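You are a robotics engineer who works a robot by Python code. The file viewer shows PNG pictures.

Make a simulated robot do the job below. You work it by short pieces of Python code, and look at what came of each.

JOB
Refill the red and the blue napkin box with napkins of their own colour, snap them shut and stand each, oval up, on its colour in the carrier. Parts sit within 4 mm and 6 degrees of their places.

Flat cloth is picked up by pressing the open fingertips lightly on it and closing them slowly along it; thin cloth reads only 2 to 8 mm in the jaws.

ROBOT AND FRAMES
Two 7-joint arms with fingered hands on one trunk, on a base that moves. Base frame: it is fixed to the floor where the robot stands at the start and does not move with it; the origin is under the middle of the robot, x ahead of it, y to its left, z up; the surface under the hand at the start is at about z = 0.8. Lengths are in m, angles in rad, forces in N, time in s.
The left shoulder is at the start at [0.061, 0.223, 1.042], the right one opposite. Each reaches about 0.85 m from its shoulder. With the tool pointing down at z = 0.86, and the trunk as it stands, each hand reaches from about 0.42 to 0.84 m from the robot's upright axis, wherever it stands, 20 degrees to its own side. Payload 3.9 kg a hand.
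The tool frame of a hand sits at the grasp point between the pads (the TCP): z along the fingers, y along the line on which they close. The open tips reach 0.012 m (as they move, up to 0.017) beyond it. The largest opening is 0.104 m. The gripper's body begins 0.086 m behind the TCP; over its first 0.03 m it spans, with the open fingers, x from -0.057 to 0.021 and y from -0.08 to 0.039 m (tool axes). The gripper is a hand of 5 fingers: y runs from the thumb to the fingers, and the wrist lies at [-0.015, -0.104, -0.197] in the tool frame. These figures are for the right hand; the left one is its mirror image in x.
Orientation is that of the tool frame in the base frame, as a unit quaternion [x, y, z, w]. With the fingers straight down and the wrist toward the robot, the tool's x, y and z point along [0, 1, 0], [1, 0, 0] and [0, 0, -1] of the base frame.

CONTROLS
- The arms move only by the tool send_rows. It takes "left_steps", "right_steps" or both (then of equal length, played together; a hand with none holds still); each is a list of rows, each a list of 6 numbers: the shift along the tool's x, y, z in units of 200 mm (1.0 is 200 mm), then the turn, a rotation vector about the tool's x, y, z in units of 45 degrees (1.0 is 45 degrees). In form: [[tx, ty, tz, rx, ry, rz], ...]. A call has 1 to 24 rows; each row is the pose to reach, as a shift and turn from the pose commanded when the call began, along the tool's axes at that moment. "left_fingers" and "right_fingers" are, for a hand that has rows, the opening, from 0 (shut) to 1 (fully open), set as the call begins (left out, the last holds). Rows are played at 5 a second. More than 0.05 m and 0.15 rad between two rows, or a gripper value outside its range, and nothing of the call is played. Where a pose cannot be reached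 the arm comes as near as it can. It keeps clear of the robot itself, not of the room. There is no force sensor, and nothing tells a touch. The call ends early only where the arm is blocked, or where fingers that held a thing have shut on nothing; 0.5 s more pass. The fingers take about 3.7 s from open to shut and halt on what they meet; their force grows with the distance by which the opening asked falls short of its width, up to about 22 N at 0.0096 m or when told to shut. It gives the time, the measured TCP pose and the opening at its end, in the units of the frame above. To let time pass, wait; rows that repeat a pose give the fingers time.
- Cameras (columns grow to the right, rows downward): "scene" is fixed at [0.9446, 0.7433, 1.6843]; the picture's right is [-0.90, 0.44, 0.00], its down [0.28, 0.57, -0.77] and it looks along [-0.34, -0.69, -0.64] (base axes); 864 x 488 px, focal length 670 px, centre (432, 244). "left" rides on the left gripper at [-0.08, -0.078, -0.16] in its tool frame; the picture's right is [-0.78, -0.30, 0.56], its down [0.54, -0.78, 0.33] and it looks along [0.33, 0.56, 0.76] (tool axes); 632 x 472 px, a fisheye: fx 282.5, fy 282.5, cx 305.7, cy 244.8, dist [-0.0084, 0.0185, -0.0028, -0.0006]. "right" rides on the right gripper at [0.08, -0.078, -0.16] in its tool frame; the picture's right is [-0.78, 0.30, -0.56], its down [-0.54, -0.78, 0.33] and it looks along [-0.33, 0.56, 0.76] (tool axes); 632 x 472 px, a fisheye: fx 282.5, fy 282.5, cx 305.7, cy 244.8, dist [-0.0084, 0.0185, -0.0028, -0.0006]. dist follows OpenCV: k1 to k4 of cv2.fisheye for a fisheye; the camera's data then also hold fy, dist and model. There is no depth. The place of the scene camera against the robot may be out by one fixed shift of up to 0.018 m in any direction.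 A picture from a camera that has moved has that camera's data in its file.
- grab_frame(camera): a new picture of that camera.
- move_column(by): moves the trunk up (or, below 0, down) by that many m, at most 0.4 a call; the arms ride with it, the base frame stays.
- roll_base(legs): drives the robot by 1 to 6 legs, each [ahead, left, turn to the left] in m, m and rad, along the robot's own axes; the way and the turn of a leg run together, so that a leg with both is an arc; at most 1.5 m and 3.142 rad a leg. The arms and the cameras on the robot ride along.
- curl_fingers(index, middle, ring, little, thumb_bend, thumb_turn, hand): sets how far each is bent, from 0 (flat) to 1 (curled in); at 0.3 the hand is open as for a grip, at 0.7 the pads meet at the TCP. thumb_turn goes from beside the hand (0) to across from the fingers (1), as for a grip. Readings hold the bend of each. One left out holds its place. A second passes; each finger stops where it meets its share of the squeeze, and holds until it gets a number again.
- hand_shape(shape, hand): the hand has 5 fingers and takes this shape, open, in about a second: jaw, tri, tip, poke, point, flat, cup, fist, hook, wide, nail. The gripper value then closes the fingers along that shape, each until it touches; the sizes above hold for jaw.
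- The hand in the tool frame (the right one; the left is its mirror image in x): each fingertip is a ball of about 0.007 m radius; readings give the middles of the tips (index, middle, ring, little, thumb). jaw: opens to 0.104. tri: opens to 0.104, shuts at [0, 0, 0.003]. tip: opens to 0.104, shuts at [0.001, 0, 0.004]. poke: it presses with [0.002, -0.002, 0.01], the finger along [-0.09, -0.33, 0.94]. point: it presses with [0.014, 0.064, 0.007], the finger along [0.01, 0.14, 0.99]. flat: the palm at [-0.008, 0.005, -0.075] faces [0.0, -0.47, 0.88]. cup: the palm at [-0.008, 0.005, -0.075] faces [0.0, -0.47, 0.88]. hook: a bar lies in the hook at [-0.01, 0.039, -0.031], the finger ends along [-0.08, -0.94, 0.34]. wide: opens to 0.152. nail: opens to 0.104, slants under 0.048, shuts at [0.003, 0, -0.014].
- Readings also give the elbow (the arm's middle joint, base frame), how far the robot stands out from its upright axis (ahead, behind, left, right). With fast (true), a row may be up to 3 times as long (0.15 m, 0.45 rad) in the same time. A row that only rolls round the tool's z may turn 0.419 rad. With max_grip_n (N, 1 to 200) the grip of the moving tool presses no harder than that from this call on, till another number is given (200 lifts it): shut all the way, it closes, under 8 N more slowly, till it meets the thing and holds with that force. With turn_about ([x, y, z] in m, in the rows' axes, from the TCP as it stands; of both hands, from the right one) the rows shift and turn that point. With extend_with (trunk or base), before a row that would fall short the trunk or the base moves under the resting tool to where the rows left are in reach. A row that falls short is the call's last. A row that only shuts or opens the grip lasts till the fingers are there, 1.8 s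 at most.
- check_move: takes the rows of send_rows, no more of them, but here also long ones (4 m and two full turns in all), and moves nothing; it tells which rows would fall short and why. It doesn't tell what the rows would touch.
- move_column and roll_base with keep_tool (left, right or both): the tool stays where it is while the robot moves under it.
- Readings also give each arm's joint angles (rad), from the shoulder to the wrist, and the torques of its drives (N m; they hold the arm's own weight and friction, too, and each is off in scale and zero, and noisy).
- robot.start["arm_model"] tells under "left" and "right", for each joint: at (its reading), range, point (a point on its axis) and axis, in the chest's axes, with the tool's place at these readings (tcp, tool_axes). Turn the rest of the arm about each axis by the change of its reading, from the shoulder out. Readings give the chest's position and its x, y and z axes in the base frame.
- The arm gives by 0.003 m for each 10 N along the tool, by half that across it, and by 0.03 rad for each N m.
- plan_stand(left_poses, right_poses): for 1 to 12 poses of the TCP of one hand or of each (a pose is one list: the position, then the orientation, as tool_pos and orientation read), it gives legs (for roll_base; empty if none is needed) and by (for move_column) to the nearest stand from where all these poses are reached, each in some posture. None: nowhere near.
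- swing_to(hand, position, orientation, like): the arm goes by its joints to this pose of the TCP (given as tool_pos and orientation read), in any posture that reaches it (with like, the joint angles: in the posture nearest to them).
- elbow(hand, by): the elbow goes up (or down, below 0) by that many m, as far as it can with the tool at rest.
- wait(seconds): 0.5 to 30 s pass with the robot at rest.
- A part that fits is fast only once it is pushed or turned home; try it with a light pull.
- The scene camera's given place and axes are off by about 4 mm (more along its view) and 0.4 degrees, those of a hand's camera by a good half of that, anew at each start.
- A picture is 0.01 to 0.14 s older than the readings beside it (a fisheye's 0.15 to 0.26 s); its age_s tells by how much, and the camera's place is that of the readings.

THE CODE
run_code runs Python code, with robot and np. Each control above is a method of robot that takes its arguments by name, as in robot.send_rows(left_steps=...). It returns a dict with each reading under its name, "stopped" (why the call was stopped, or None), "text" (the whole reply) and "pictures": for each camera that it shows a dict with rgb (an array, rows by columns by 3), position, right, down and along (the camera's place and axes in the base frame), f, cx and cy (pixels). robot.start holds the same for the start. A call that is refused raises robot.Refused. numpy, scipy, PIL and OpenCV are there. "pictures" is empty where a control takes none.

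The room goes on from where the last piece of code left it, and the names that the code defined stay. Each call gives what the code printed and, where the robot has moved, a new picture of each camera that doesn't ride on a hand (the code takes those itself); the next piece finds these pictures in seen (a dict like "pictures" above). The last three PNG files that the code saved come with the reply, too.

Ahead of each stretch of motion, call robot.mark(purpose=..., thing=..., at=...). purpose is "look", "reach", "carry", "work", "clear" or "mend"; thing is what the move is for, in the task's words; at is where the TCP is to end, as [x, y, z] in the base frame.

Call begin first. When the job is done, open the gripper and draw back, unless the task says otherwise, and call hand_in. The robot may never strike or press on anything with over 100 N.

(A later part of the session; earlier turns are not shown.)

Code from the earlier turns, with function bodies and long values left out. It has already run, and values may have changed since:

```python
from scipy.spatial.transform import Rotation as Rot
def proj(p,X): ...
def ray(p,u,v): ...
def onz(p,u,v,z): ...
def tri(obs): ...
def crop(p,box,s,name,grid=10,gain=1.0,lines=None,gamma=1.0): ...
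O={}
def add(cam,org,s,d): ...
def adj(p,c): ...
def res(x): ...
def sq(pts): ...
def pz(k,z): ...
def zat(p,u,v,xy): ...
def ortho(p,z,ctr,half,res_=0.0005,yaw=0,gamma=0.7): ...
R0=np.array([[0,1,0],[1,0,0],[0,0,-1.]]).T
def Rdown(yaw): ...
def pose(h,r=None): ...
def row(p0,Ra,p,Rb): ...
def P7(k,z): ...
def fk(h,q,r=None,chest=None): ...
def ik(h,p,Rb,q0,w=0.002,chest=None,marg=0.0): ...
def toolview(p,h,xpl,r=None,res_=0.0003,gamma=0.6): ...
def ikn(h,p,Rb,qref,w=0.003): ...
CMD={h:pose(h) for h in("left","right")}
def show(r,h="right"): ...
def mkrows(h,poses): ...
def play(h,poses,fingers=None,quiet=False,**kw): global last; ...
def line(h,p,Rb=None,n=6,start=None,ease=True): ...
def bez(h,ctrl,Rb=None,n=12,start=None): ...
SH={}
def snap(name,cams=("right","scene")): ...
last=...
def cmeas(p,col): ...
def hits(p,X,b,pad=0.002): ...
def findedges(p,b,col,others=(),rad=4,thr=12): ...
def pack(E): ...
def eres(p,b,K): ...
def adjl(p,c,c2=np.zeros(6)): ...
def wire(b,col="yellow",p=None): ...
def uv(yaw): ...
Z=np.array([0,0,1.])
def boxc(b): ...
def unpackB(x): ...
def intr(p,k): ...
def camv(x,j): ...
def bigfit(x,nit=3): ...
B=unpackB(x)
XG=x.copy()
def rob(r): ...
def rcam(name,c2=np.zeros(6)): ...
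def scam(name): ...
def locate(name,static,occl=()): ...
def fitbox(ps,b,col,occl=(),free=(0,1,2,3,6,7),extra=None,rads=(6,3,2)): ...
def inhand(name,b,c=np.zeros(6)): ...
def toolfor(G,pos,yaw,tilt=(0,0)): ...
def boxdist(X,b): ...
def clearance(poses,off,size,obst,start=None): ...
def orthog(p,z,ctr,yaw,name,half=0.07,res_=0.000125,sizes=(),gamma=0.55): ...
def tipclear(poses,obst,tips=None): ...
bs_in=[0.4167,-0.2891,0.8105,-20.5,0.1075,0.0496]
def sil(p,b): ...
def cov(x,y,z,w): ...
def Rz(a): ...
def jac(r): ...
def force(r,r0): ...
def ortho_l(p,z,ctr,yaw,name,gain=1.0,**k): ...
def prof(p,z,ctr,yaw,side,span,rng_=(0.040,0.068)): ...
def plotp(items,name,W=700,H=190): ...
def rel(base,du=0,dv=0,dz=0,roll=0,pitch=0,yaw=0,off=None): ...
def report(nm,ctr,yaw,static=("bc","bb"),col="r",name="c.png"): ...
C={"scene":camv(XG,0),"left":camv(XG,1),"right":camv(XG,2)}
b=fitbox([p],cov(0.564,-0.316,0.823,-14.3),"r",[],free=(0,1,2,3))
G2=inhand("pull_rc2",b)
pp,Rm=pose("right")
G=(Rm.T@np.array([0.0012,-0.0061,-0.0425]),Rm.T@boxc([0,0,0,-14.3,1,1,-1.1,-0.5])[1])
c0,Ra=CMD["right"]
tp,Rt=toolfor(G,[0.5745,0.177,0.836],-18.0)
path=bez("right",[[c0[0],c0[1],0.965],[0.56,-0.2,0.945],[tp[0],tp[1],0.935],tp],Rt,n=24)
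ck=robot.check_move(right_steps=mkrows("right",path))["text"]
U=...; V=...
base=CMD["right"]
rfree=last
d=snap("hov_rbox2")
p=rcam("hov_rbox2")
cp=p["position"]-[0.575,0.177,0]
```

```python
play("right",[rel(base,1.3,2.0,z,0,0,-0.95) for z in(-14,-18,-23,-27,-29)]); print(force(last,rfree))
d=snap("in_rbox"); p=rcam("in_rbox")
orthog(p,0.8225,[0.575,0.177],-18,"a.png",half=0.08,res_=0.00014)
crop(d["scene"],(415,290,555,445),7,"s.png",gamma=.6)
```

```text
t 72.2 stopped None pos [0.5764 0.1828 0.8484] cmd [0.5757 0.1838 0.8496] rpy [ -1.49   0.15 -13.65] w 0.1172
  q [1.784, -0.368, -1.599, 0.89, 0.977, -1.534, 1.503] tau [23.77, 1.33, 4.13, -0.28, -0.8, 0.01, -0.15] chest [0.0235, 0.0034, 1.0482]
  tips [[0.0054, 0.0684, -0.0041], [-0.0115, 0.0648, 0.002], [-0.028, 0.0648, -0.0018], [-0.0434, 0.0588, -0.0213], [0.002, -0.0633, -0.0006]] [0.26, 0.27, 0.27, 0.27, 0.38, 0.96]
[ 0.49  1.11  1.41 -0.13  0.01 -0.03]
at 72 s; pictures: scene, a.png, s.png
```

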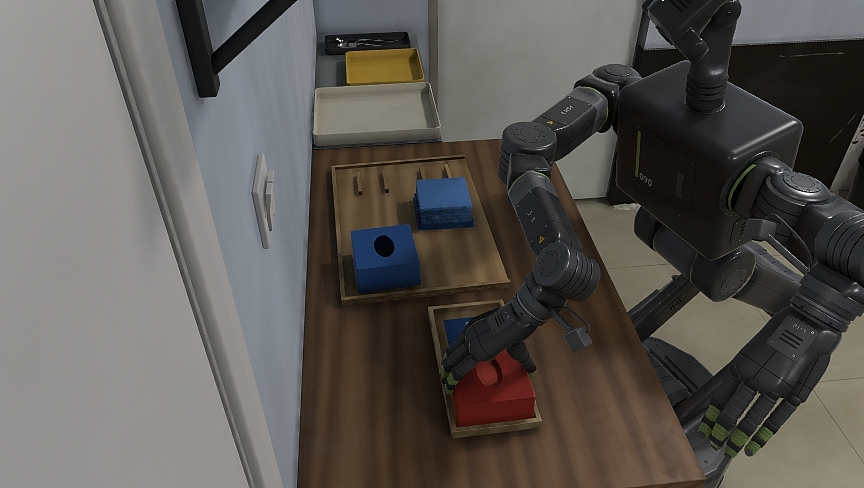

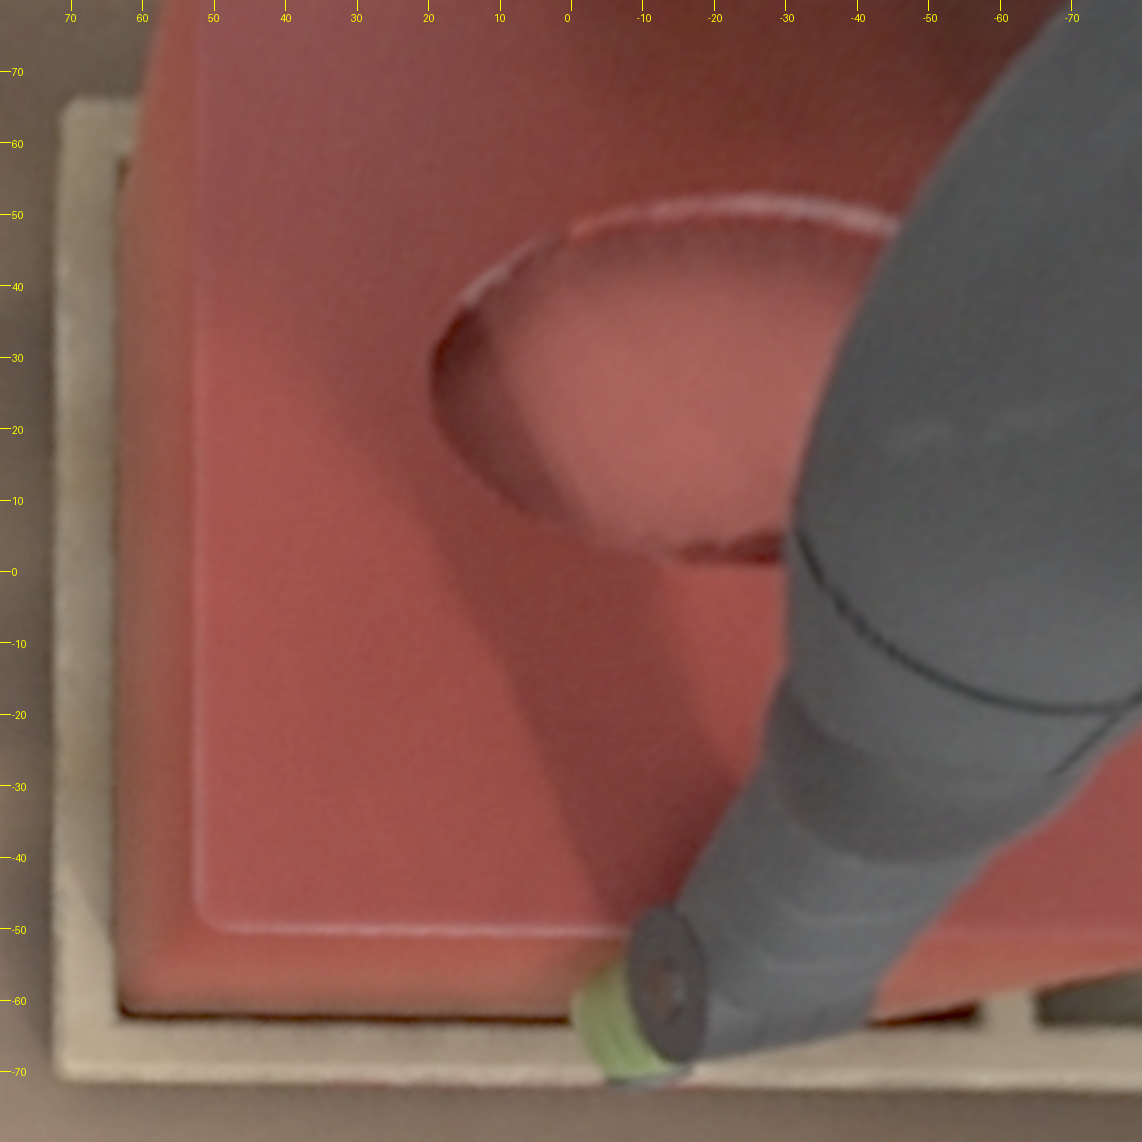

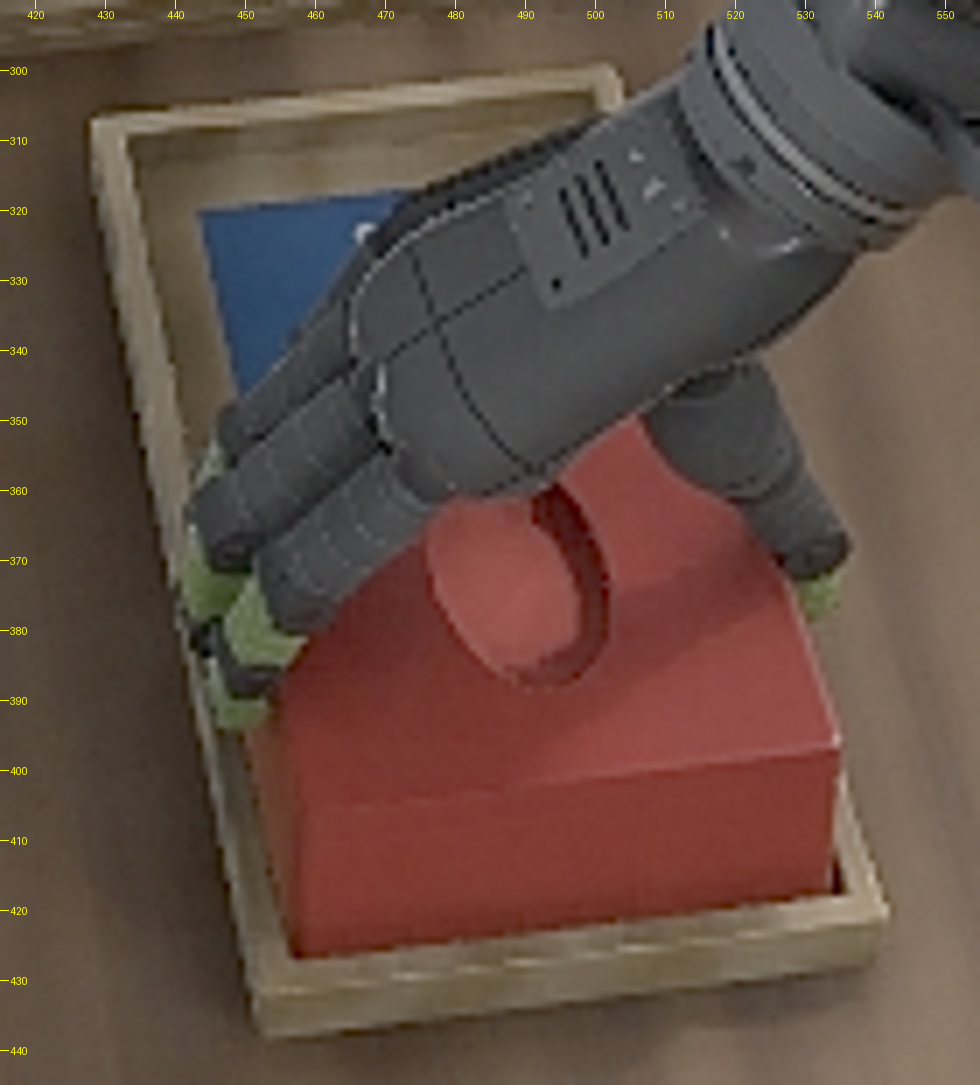

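```python
play("right",[rel(base,1.3,2.0,-31,0,0,-0.95)]); print(force(last,rfree))
robot.mark(purpose="clear",thing="red napkin box",at=list(CMD["right"][0]))
play("right",[CMD["right"]],fingers=0.9)
d=snap("rel_rbox"); p=rcam("rel_rbox")
orthog(p,0.8205,[0.575,0.177],-18,"a.png",half=0.08,res_=0.00014)
crop(d["scene"],(415,290,555,445),7,"s.png",gamma=.6)
rbox=cov(0.5765,0.1785,0.8075,-18.2)
U,V=uv(-15.3); c0=CMD["right"][0]
g=np.array([0.6025,-0.1752,0.8455])-0.0005*U+0.004*V
path=bez("right",[[c0[0],c0[1],0.925],[c0[0],c0[1]-0.08,0.92],[g[0],g[1],0.92],[g[0],g[1],0.882]],Rdown(-11.3),n=18)
print(tipclear(path,dict(rbox=rbox,bc=cov(*B["bc"][:4]))))
```

```text
t 72.7 stopped None pos [0.5765 0.1839 0.8487] cmd [0.5757 0.1838 0.8476] rpy [ -1.58   0.22 -13.65] w 0.1171
  q [1.784, -0.367, -1.599, 0.89, 0.976, -1.534, 1.503] tau [21.66, 1.79, 3.65, -0.39, -0.75, 0.05, -0.11] chest [0.0233, 0.0034, 1.0482]
  tips [[0.0054, 0.0684, -0.0041], [-0.0115, 0.0648, 0.002], [-0.0282, 0.065, -0.0022], [-0.0434, 0.0588, -0.0213], [0.002, -0.0633, -0.0006]] [0.26, 0.27, 0.27, 0.26, 0.38, 0.96]
[-0.25  1.15  4.83 -0.18  0.14 -0.02]
t 74.2 stopped None pos [0.5764 0.1828 0.8466] cmd [0.5757 0.1838 0.8476] rpy [ -1.51   0.31 -13.65] w 0.1366
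  q [1.78, -0.367, -1.6, 0.892, 0.974, -1.532, 1.504] tau [23.49, 1.21, 4.24, -0.44, -0.74, 0.11, -0.14] chest [0.0234, 0.0033, 1.0482]
  tips [[0.0057, 0.0755, -0.008], [-0.011, 0.0762, -0.0061], [-0.0285, 0.0762, -0.0107], [-0.0441, 0.0703, -0.03], [-0.0005, -0.0764, -0.0079]] [0.2, 0.21, 0.19, 0.1, 0.0, 1.0]
{'rbox': 0.0053, 'bc': 0.019}
at 74 s; pictures: scene, a.png, s.png
```

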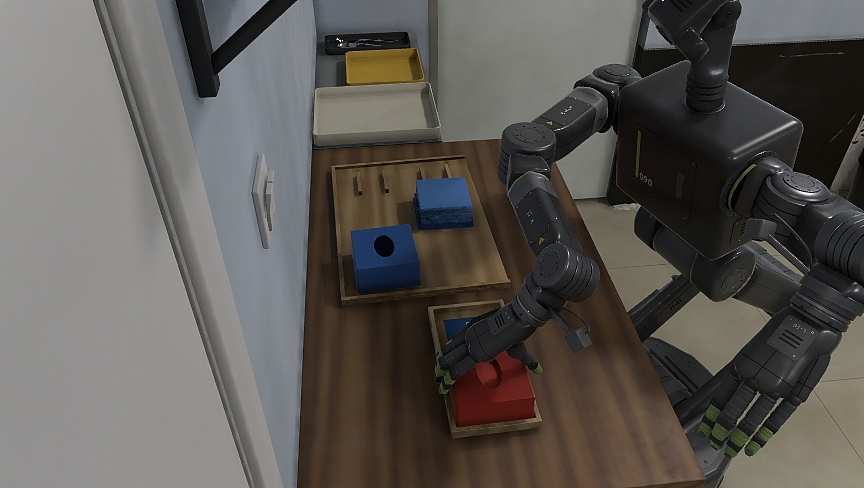

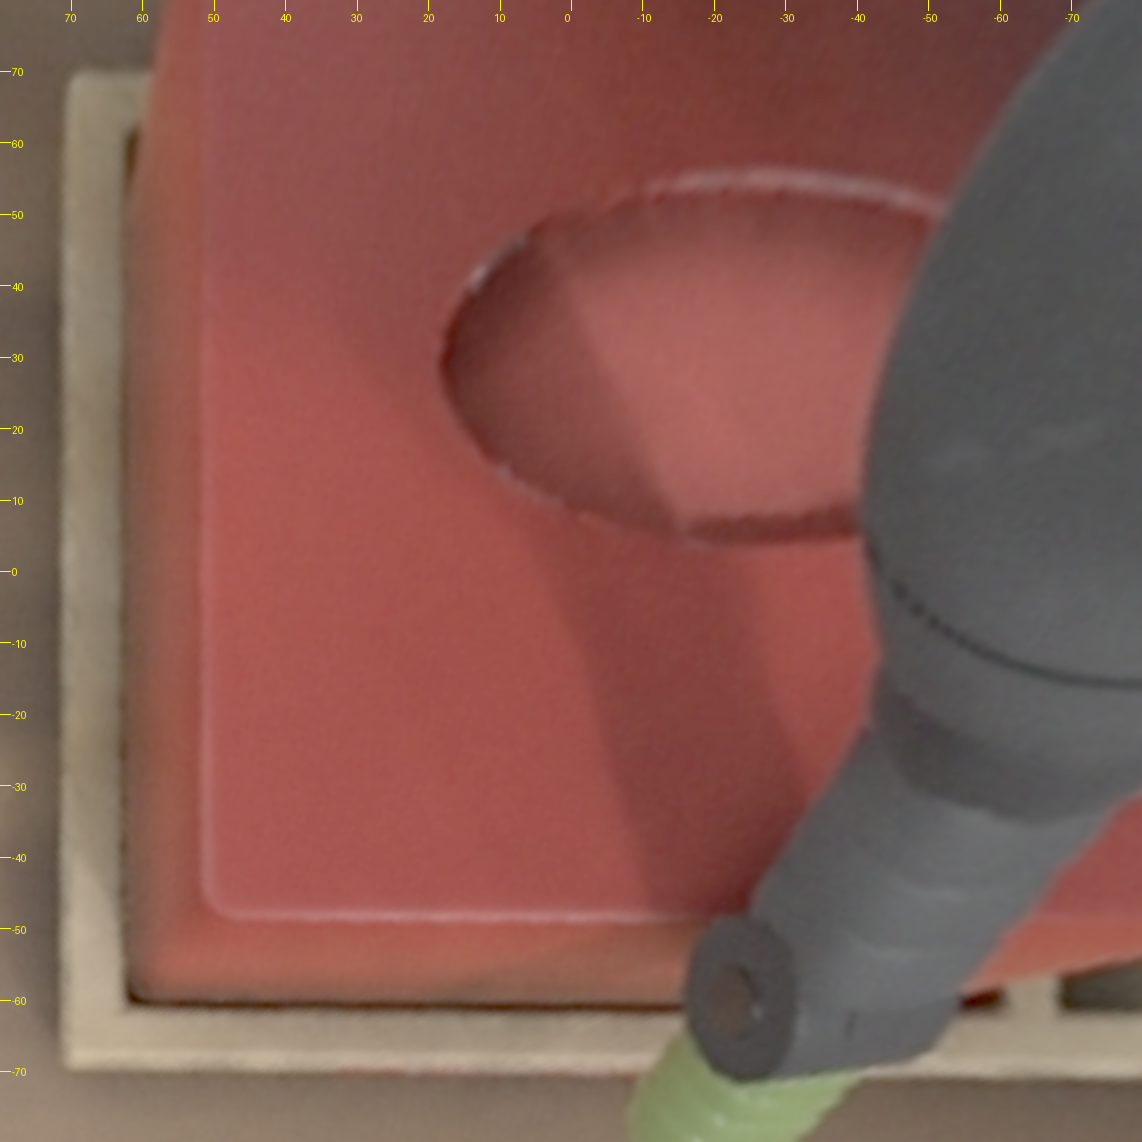

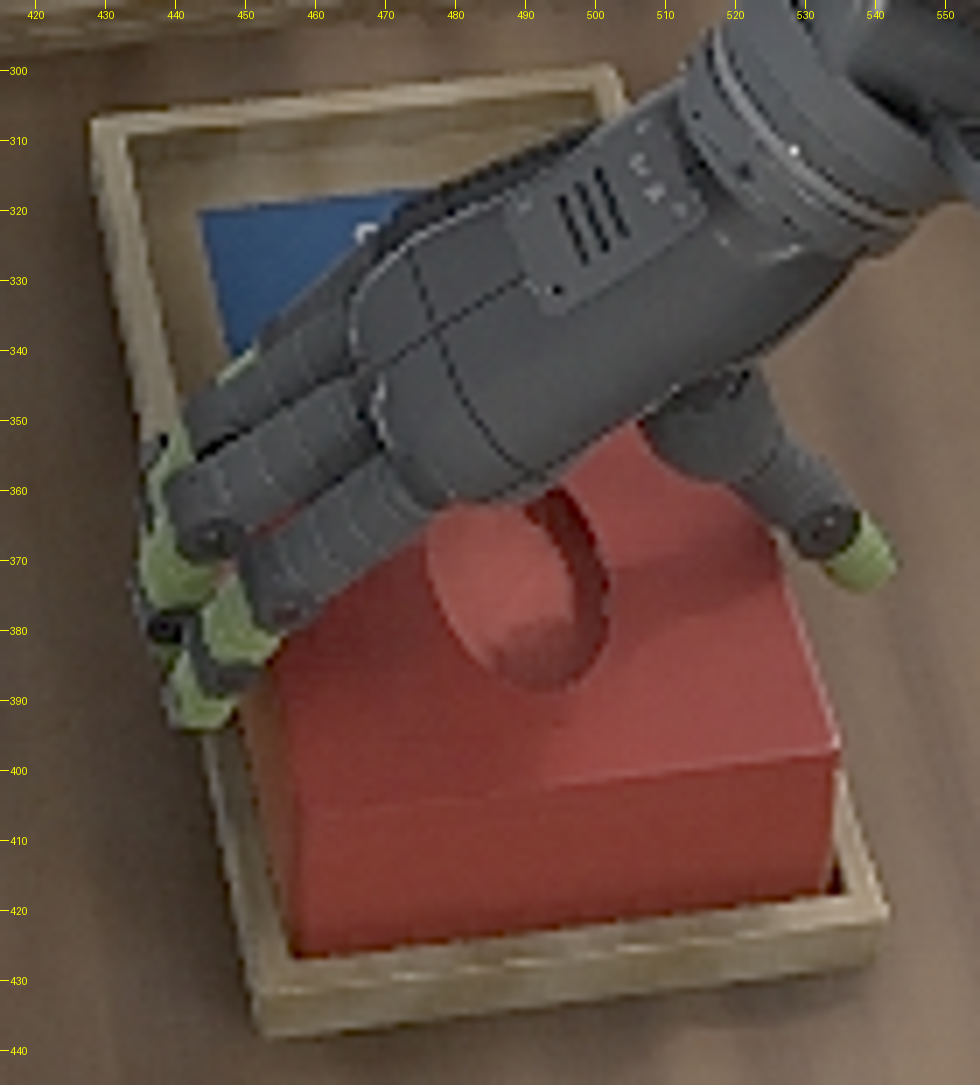

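```python
robot.mark(purpose="reach",thing="blue napkin box cover",at=list(g))
play("right",path)
d=snap("pre_bc"); p=rcam("pre_bc")
b=fitbox([p],cov(*B["bc"][:4]),"b",[],free=(0,1,2,3)); print(inhand("pre_bc",b))
crop(p,(0,0,632,472),2,"b.png",grid=0,gamma=.6,lines=wire(b,p=p))
crop(d["scene"],(415,290,555,445),7,"s.png",gamma=.6)
```

```text
t 78.2 stopped None pos [ 0.6043 -0.1719  0.8814] cmd [ 0.6031 -0.1712  0.882 ] rpy [ -0.16  -0.02 -11.28] w 0.1375
  q [1.801, 0.691, -1.522, 1.726, 1.011, -1.431, 1.255] tau [22.44, 0.57, 6.5, -0.11, -0.77, 0.36, -0.07] chest [0.023, 0.0015, 1.0482]
  tips [[0.0057, 0.0755, -0.008], [-0.011, 0.0762, -0.0061], [-0.0285, 0.0762, -0.0107], [-0.0441, 0.0703, -0.03], [-0.0005, -0.0764, -0.0079]] [0.21, 0.21, 0.19, 0.1, 0.0, 1.0]
box [  0.6024  -0.177    0.8032 -15.7631   0.1203   0.0594   0.       0.       0.1164] n [83] rms [0.09] sd [0.0001 0.0001 0.0003 0.1374]
(array([-0.00515083, -0.00086637,  0.07819292]), array([[-0.07809382,  0.99694204, -0.00281544],
       [ 0.99694589,  0.07809491,  0.00027814],
       [ 0.00049716, -0.00278512, -0.999996  ]]))
at 78 s; pictures: scene, b.png, s.png
```

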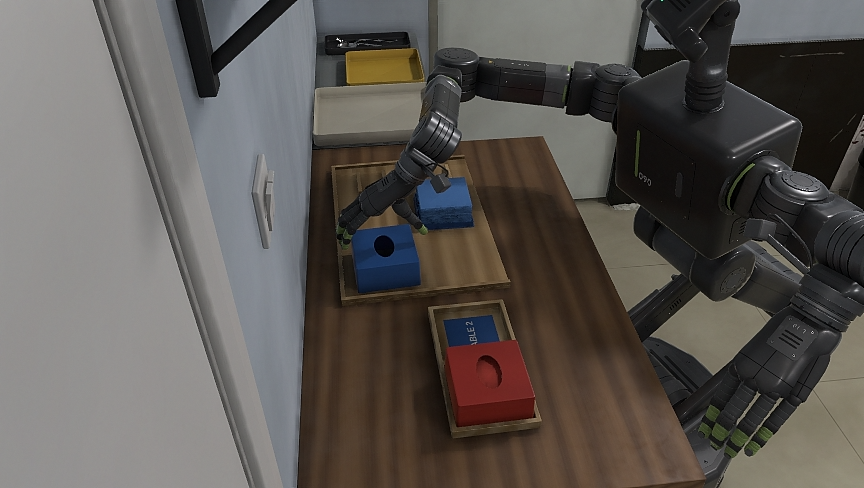

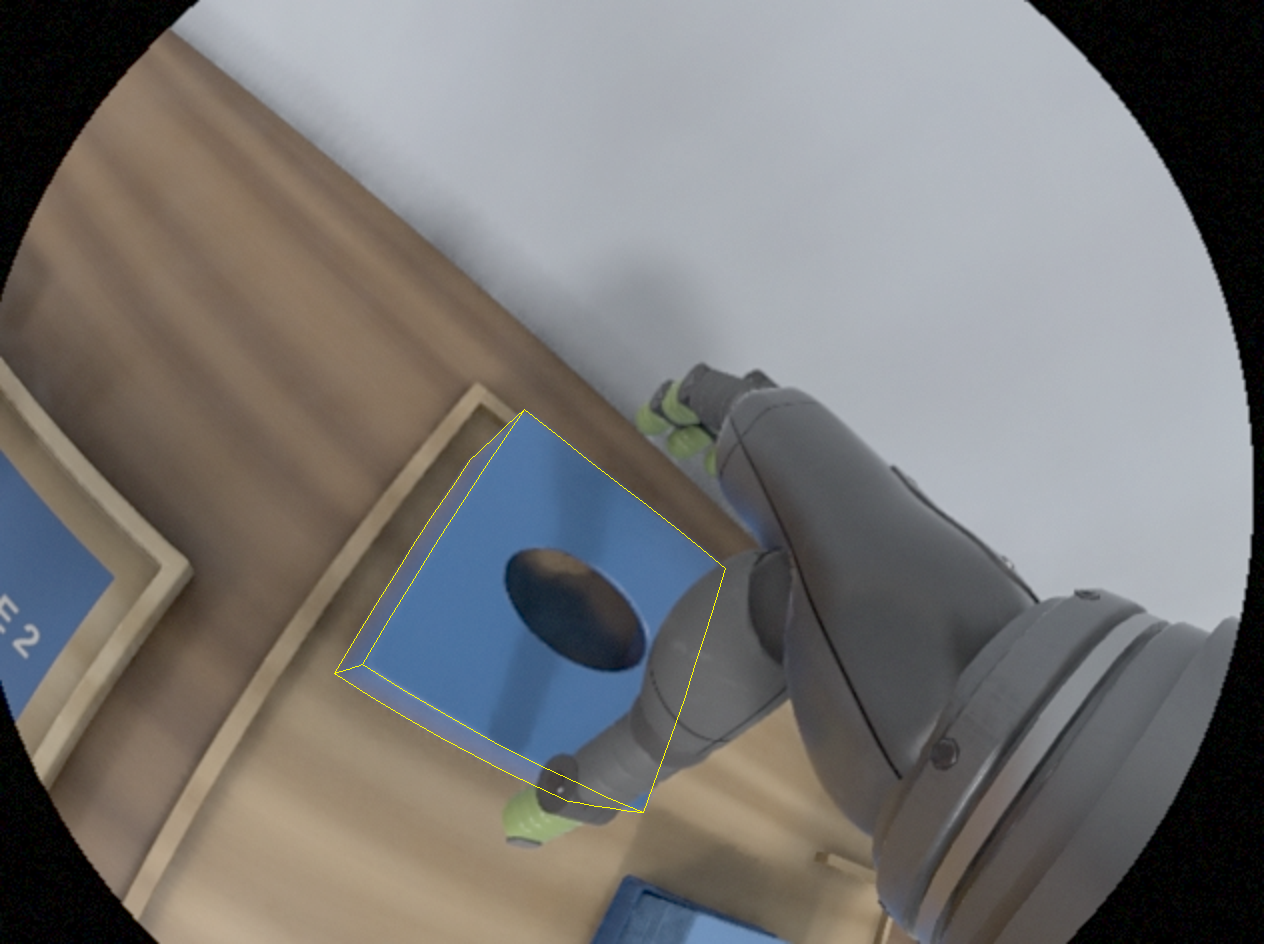

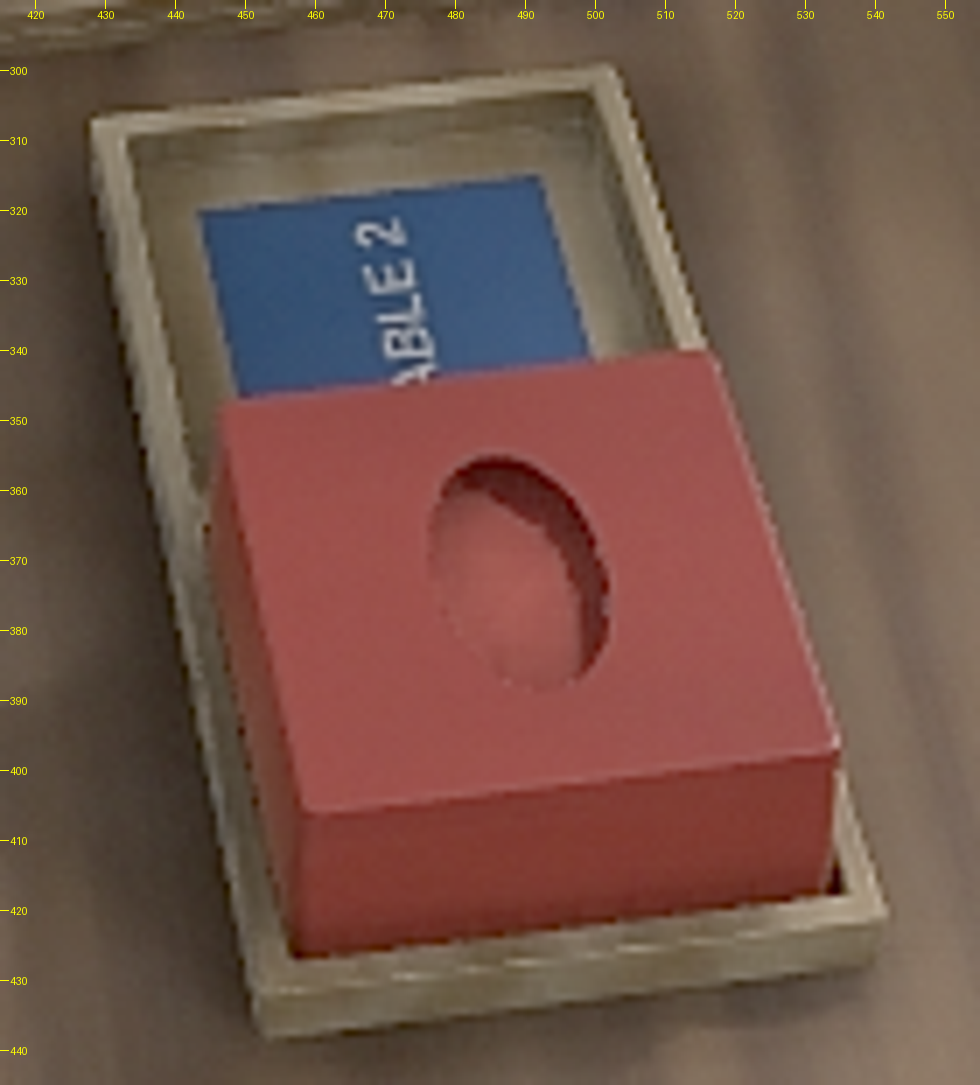

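```python
g=g-0.001*V; g[2]=0.8445
play("right",line("right",g,n=5))
d=snap("at_bc"); b=fitbox([rcam("at_bc")],cov(0.6024,-0.177,0.807,-15.6),"b",[],free=(0,1,2,3)); print(inhand("at_bc",b))
play("right",[CMD["right"]],fingers=0.0,max_grip_n=20)
d=snap("grip_bc"); p=rcam("grip_bc")
b0=fitbox([p],b,"b",[]); print(inhand("grip_bc",b0))
if 0.108<last["right_width"]<0.128 and abs(b0[6])<3 and abs(b0[7])<3:
    robot.mark(purpose="carry",thing="blue napkin box cover",at=[0.418,-0.285,0.85])
    play("right",line("right",CMD["right"][0]+0.025*Z,n=4))
    d=snap("lift_bc"); p=rcam("lift_bc"); b=b0.copy(); b[2]+=0.022
    b=fitbox([p],b,"b",[],rads=(10,6,3,2)); G=inhand("lift_bc",b); print(G)
crop(p,(130,140,420,440),4,"b.png",gamma=.6,lines=wire(b,p=p))
crop(d["scene"],(325,180,445,300),8,"s.png",gamma=.6)
```

```text
t 79.7 stopped None pos [ 0.6042 -0.1723  0.8451] cmd [ 0.6028 -0.1722  0.8445] rpy [ -0.16  -0.02 -11.28] w 0.1377
  q [1.754, 0.696, -1.569, 1.731, 0.956, -1.372, 1.295] tau [21.91, -0.52, 6.44, -0.25, -0.67, 0.26, -0.19] chest [0.0227, 0.0016, 1.0482]
  tips [[0.0057, 0.0755, -0.008], [-0.011, 0.0762, -0.0061], [-0.0285, 0.0762, -0.0107], [-0.0441, 0.0703, -0.03], [-0.0005, -0.0764, -0.0079]] [0.21, 0.21, 0.19, 0.1, 0.0, 1.0]
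box [  0.6009  -0.176    0.8078 -15.5562   0.1203   0.0594   0.       0.       0.1164] n [84] rms [0.13] sd [0.0001 0.0001 0.0002 0.1019]
(array([-0.00414167, -0.00255704,  0.03729985]), array([[-0.07449282,  0.99721758, -0.00281544],
       [ 0.99722143,  0.07449389,  0.00027814],
       [ 0.0004871 , -0.0027869 , -0.999996  ]]))
t 81.5 stopped None pos [ 0.6049 -0.1734  0.8464] cmd [ 0.6028 -0.1722  0.8445] rpy [ -0.22  -0.27 -11.28] w 0.1237
  q [1.754, 0.696, -1.569, 1.731, 0.953, -1.374, 1.295] tau [20.62, -0.41, 5.38, 0.39, -0.32, 0.24, -0.12] chest [0.0227, 0.0016, 1.0482]
  tips [[0.0057, 0.0685, -0.0037], [-0.011, 0.0627, 0.0024], [-0.0279, 0.0627, -0.0006], [-0.0427, 0.0602, -0.0208], [0.0014, -0.0703, -0.0052]] [0.25, 0.28, 0.28, 0.27, 0.0, 1.0]
box [  0.6021  -0.1747   0.8087 -15.8252   0.1203   0.0594   0.3507   0.1467   0.1164] n [82] rms [0.1] sd [0.0001 0.0001 0.0002 0.1435 0.3794 0.3808]
(array([-0.00164882, -0.00264157,  0.03768206]), array([[-0.07915494,  0.99681106, -0.01011018],
       [ 0.9968342 ,  0.07922481,  0.00670826],
       [ 0.00748785, -0.00954718, -0.99992639]]))
t 82.8 stopped None pos [ 0.6039 -0.1737  0.8683] cmd [ 0.6028 -0.1722  0.8695] rpy [ -0.09   0.07 -11.36] w 0.1183
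  q [1.787, 0.696, -1.539, 1.731, 0.993, -1.41, 1.269] tau [22.55, 0.74, 6.33, -0.05, -0.84, 0.44, -0.14] chest [0.023, 0.0015, 1.0482]
  tips [[0.0043, 0.0668, -0.0037], [-0.0117, 0.0635, 0.003], [-0.0284, 0.0612, -0.0002], [-0.0431, 0.0581, -0.0196], [0.0023, -0.0661, -0.0018]] [0.27, 0.28, 0.29, 0.29, 0.1, 0.96]
box [  0.6003  -0.1744   0.8294 -17.335    0.1203   0.0594  -0.232    0.6243   0.1164] n [81] rms [0.08] sd [0.0001 0.0001 0.0002 0.147  0.3879 0.3799]
(array([-0.00128483, -0.00331731,  0.03886056]), array([[-0.10412961,  0.99456282,  0.00134659],
       [ 0.99451548,  0.10411113,  0.00999121],
       [ 0.00979669,  0.00237959, -0.99994918]]))
at 83 s; pictures: scene, b.png, s.png
```

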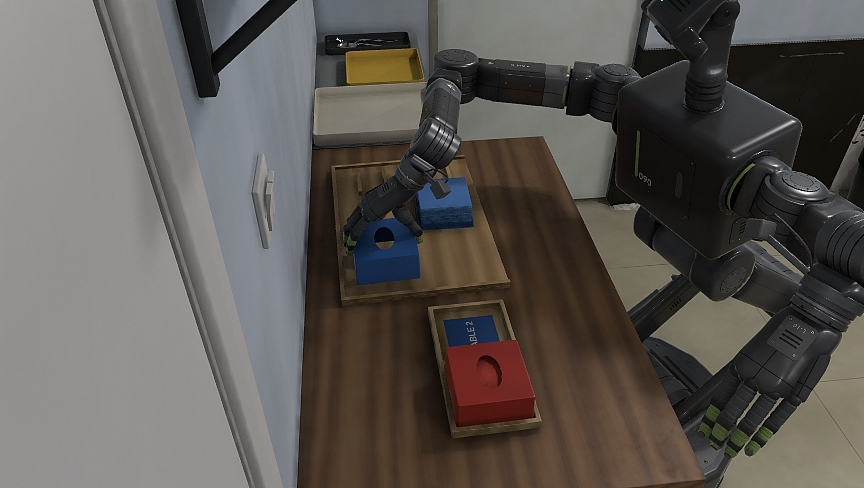

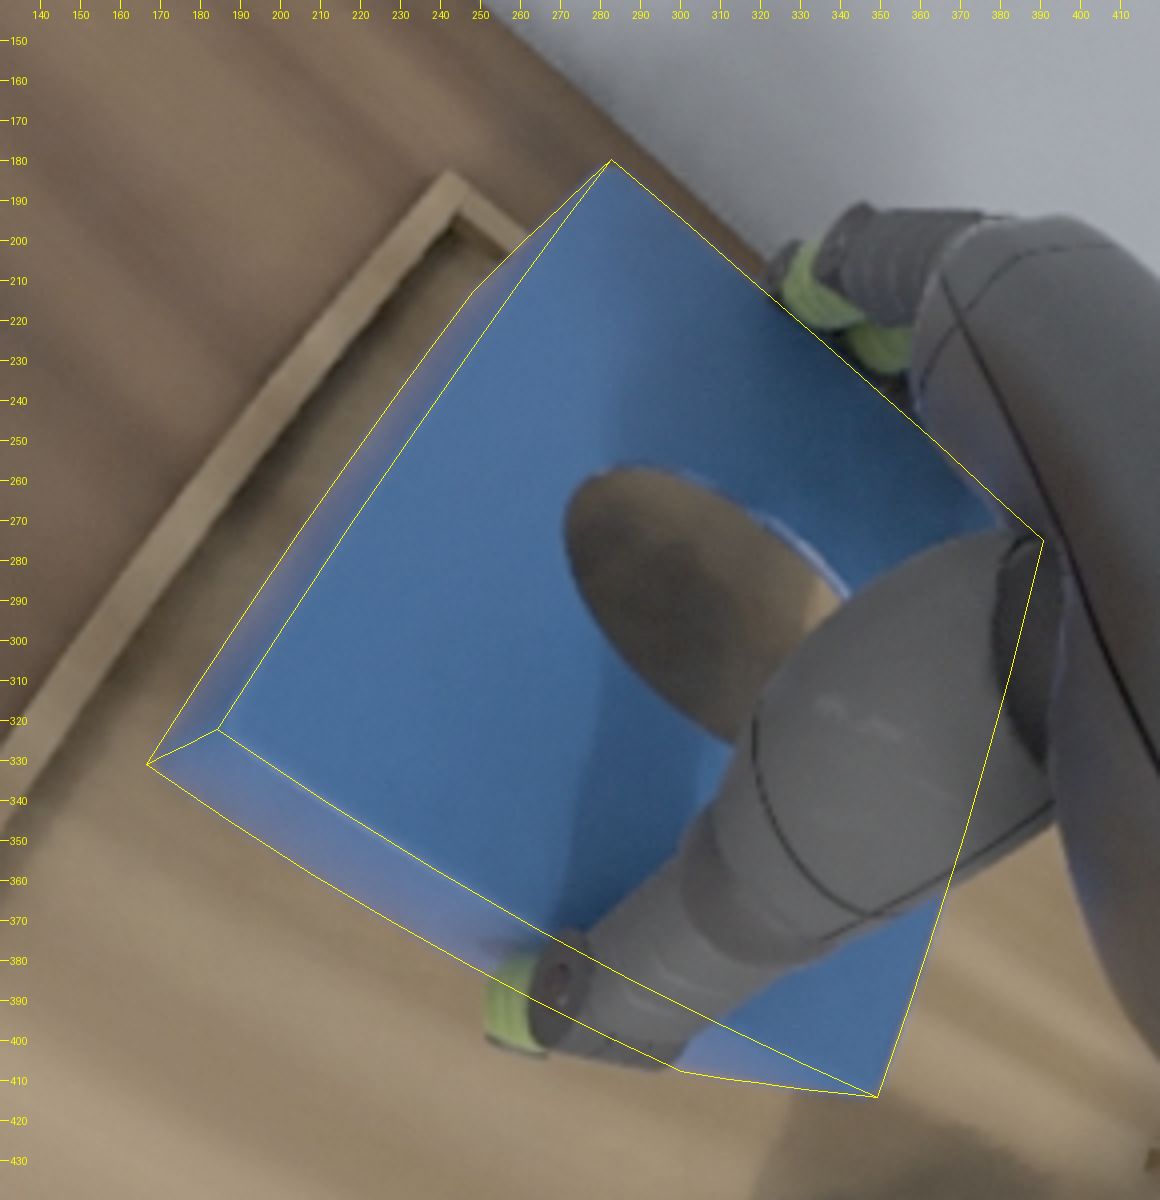

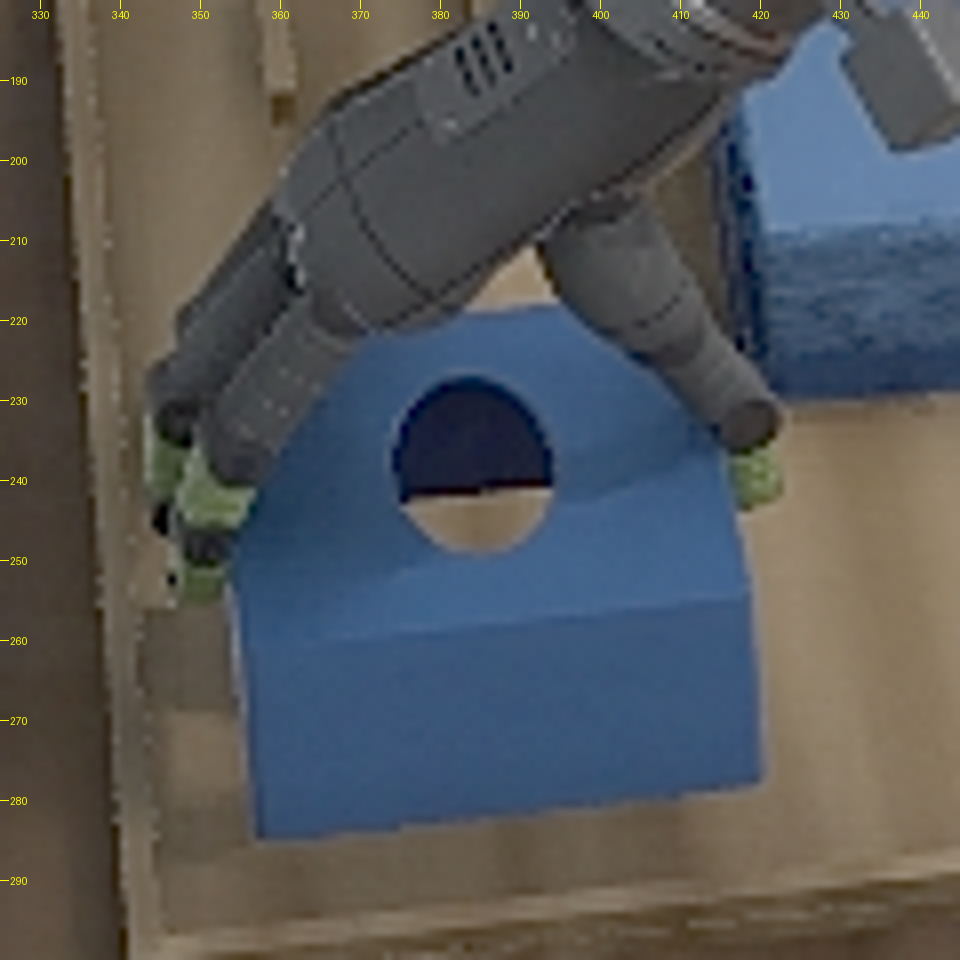

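```python
tp,Rt=toolfor(G,[0.4158,-0.2900,0.872],-20.6)
print(tp,Rot.from_matrix(Rt@R0.T).as_euler("xyz",degrees=True))
c0=CMD["right"][0]
path=bez("right",[c0*0.8+tp*0.2+0.055*Z,[tp[0],tp[1],0.932],tp],Rt,n=14); path.append((tp-0.001*Z,Rt))
cl=clearance(path,G[0],0.125,dict(bs=bs_in)); print(cl)
def report2(nm,ctr,yaw,name="c.png"):
    p=rcam(nm); U2,V2=uv(yaw); cp=p["position"]-np.r_[ctr[:2],0]; pp,Rm=pose("right",SH[nm]["r"])
    print(nm,"cam",np.round([cp@U2*1000,cp@V2*1000,cp[2]*1000],1),"bottom",np.round(pp+Rm@G[0],4))
    plotp([(nm+" L near",prof(p,.8225,ctr,yaw,"L",(-0.045,-0.015),(.034,.066))),(nm+" N left",prof(p,.8225,ctr,yaw,"N",(0.02,0.036),(.034,.066))),(nm+" L far",prof(p,.8225,ctr,yaw,"L",(0.01,0.04),(.034,.066))),(nm+" N right",prof(p,.8225,ctr,yaw,"N",(-0.01,0.006),(.034,.066)))],name,H=260)
    return p
if cl["bs"]>0.008:
    play("right",path)
    d=snap("hov_bc"); p=report2("hov_bc",B["bb"],B["bb"][3])
    orthog(p,0.8225,B["bb"][:2],B["bb"][3],"a.png")
    crop(d["scene"],(390,130,500,240),8,"s.png",gamma=.6)
```

```text
[ 0.41894515 -0.28954688  0.91089346] [  0.07715795  -0.57246385 -14.62374332]
{'bs': 0.0108}
t 86.7 stopped None pos [ 0.4194 -0.2894  0.9087] cmd [ 0.4189 -0.2895  0.9099] rpy [  0.06  -0.48 -14.38] w 0.1156
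  q [1.848, 1.321, -1.41, 2.403, 1.141, -1.559, 1.304] tau [12.06, -1.79, 5.22, -0.94, -0.83, 0.28, -0.11] chest [0.0214, 0.0008, 1.0493]
  tips [[0.0062, 0.0658, -0.0024], [-0.0117, 0.0635, 0.003], [-0.0283, 0.061, 0.0], [-0.0433, 0.0572, -0.0186], [0.0023, -0.0661, -0.0018]] [0.28, 0.28, 0.29, 0.3, 0.17, 0.96]
hov_bc cam [ -81.6   69.9 1066.8] bottom [ 0.4162 -0.2899  0.8698]
at 87 s; pictures: scene, c.png, a.png, s.png
```

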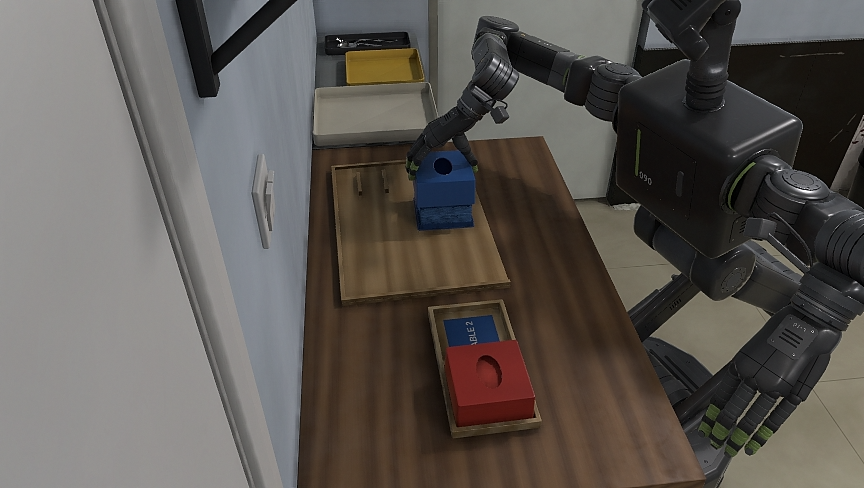

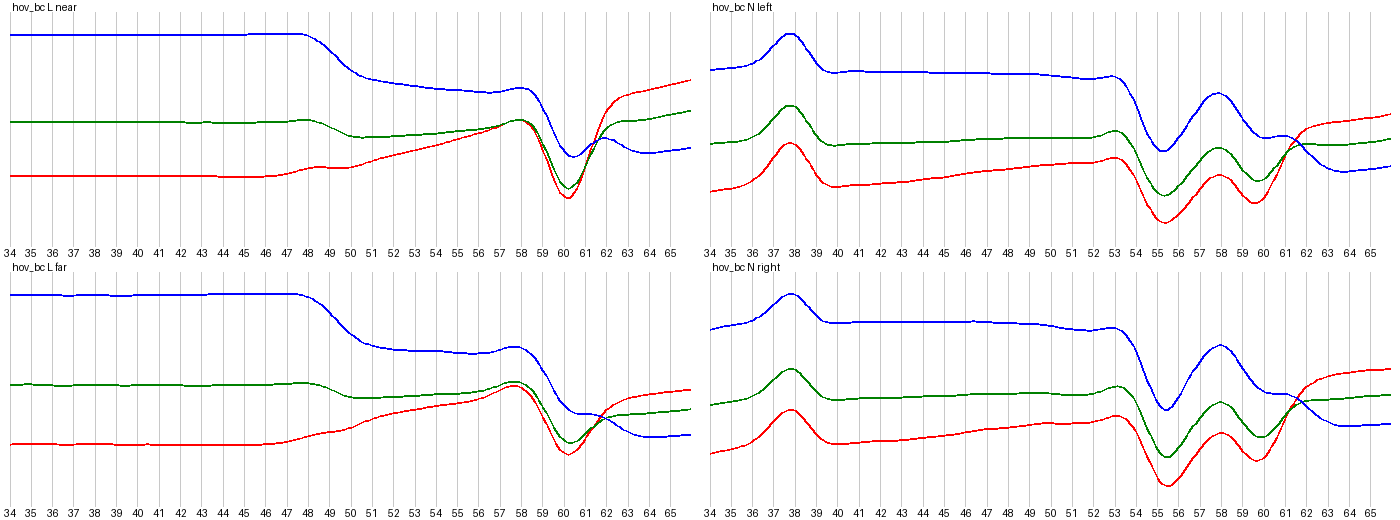

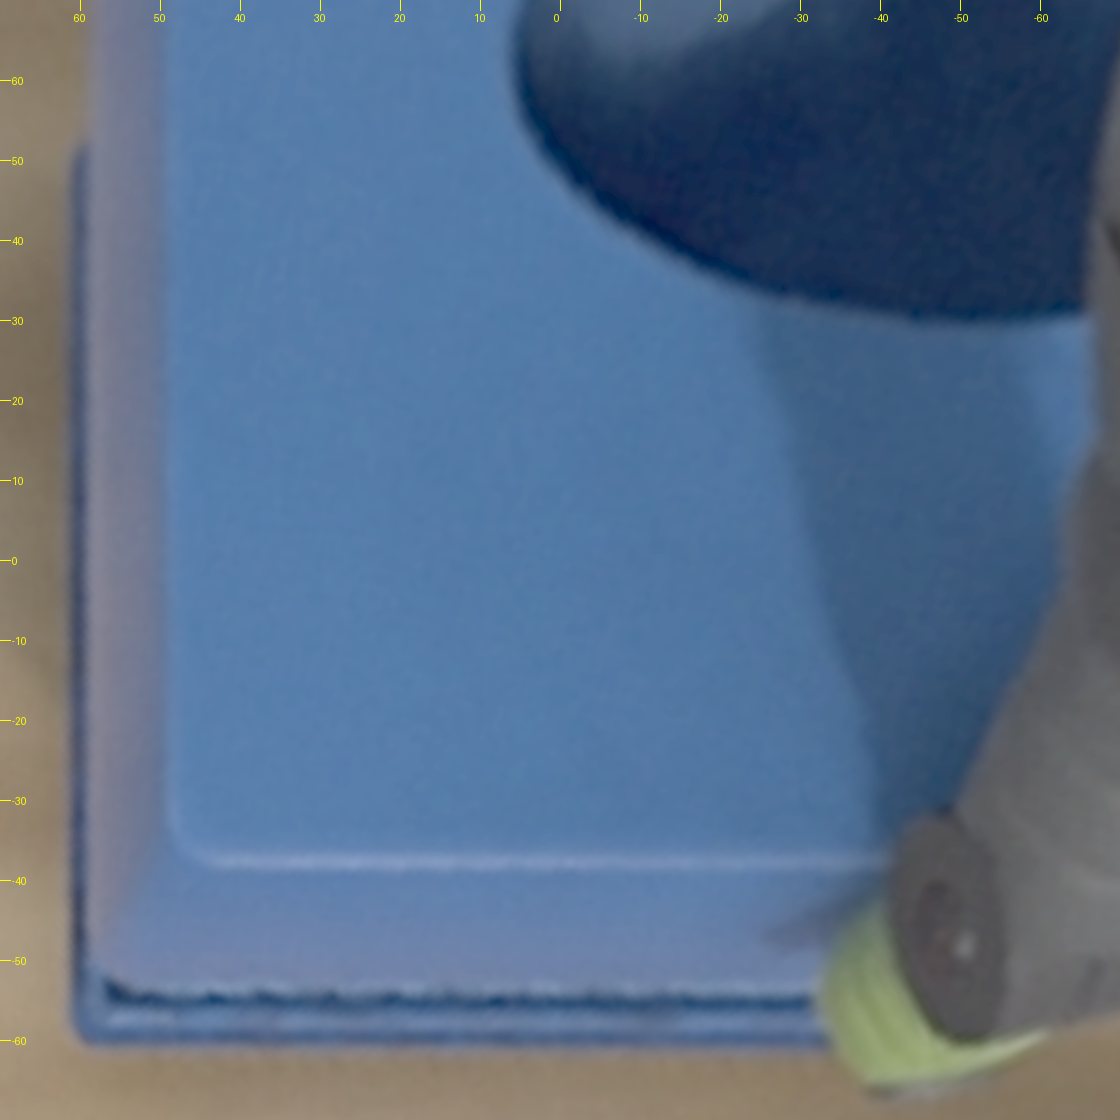

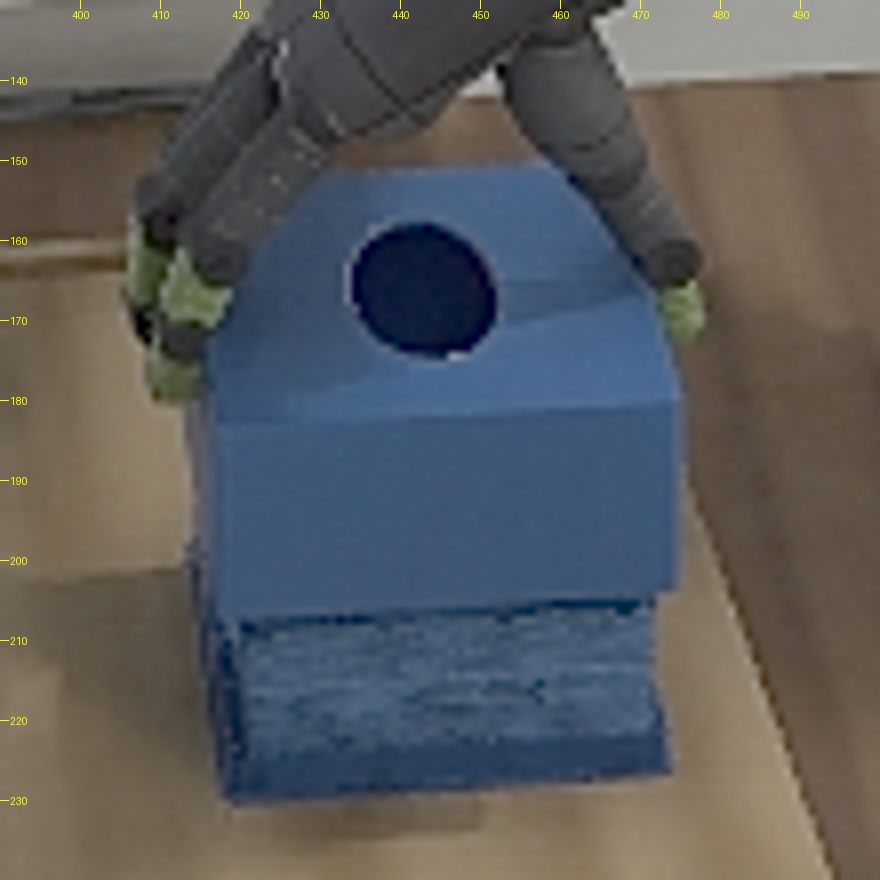

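```python
U,V=uv(-20.56); base=CMD["right"]
play("right",[rel(base,0,0,z,-1.0*k,-0.3*k,0) for z,k in((-4,.5),(-11,1),(-20,1),(-29,1),(-37,1),(-42,1),(-44,1),(-44.5,1))]); rfree=last
d=snap("hov_bc2"); p=report2("hov_bc2",B["bb"],B["bb"][3])
orthog(p,0.8225,B["bb"][:2],B["bb"][3],"a.png")
crop(d["scene"],(390,130,500,240),8,"s.png",gamma=.6)
```

```text
t 88.6 stopped None pos [ 0.4192 -0.2893  0.8655] cmd [ 0.419  -0.2888  0.8654] rpy [ -1.15  -0.56 -14.54] w 0.1156
  q [1.738, 1.321, -1.473, 2.429, 0.99, -1.506, 1.36] tau [11.93, -0.44, 5.11, -0.54, -0.92, 0.32, -0.11] chest [0.0214, 0.0008, 1.0493]
  tips [[0.0064, 0.0658, -0.0014], [-0.0111, 0.0623, 0.0023], [-0.0267, 0.0614, 0.0002], [-0.0433, 0.0572, -0.0186], [0.0023, -0.0661, -0.0018]] [0.28, 0.28, 0.29, 0.3, 0.17, 0.96]
hov_bc2 cam [ -81.8   72.3 1023.8] bottom [ 0.4158 -0.2906  0.8266]
at 89 s; pictures: scene, c.png, a.png, s.png
```

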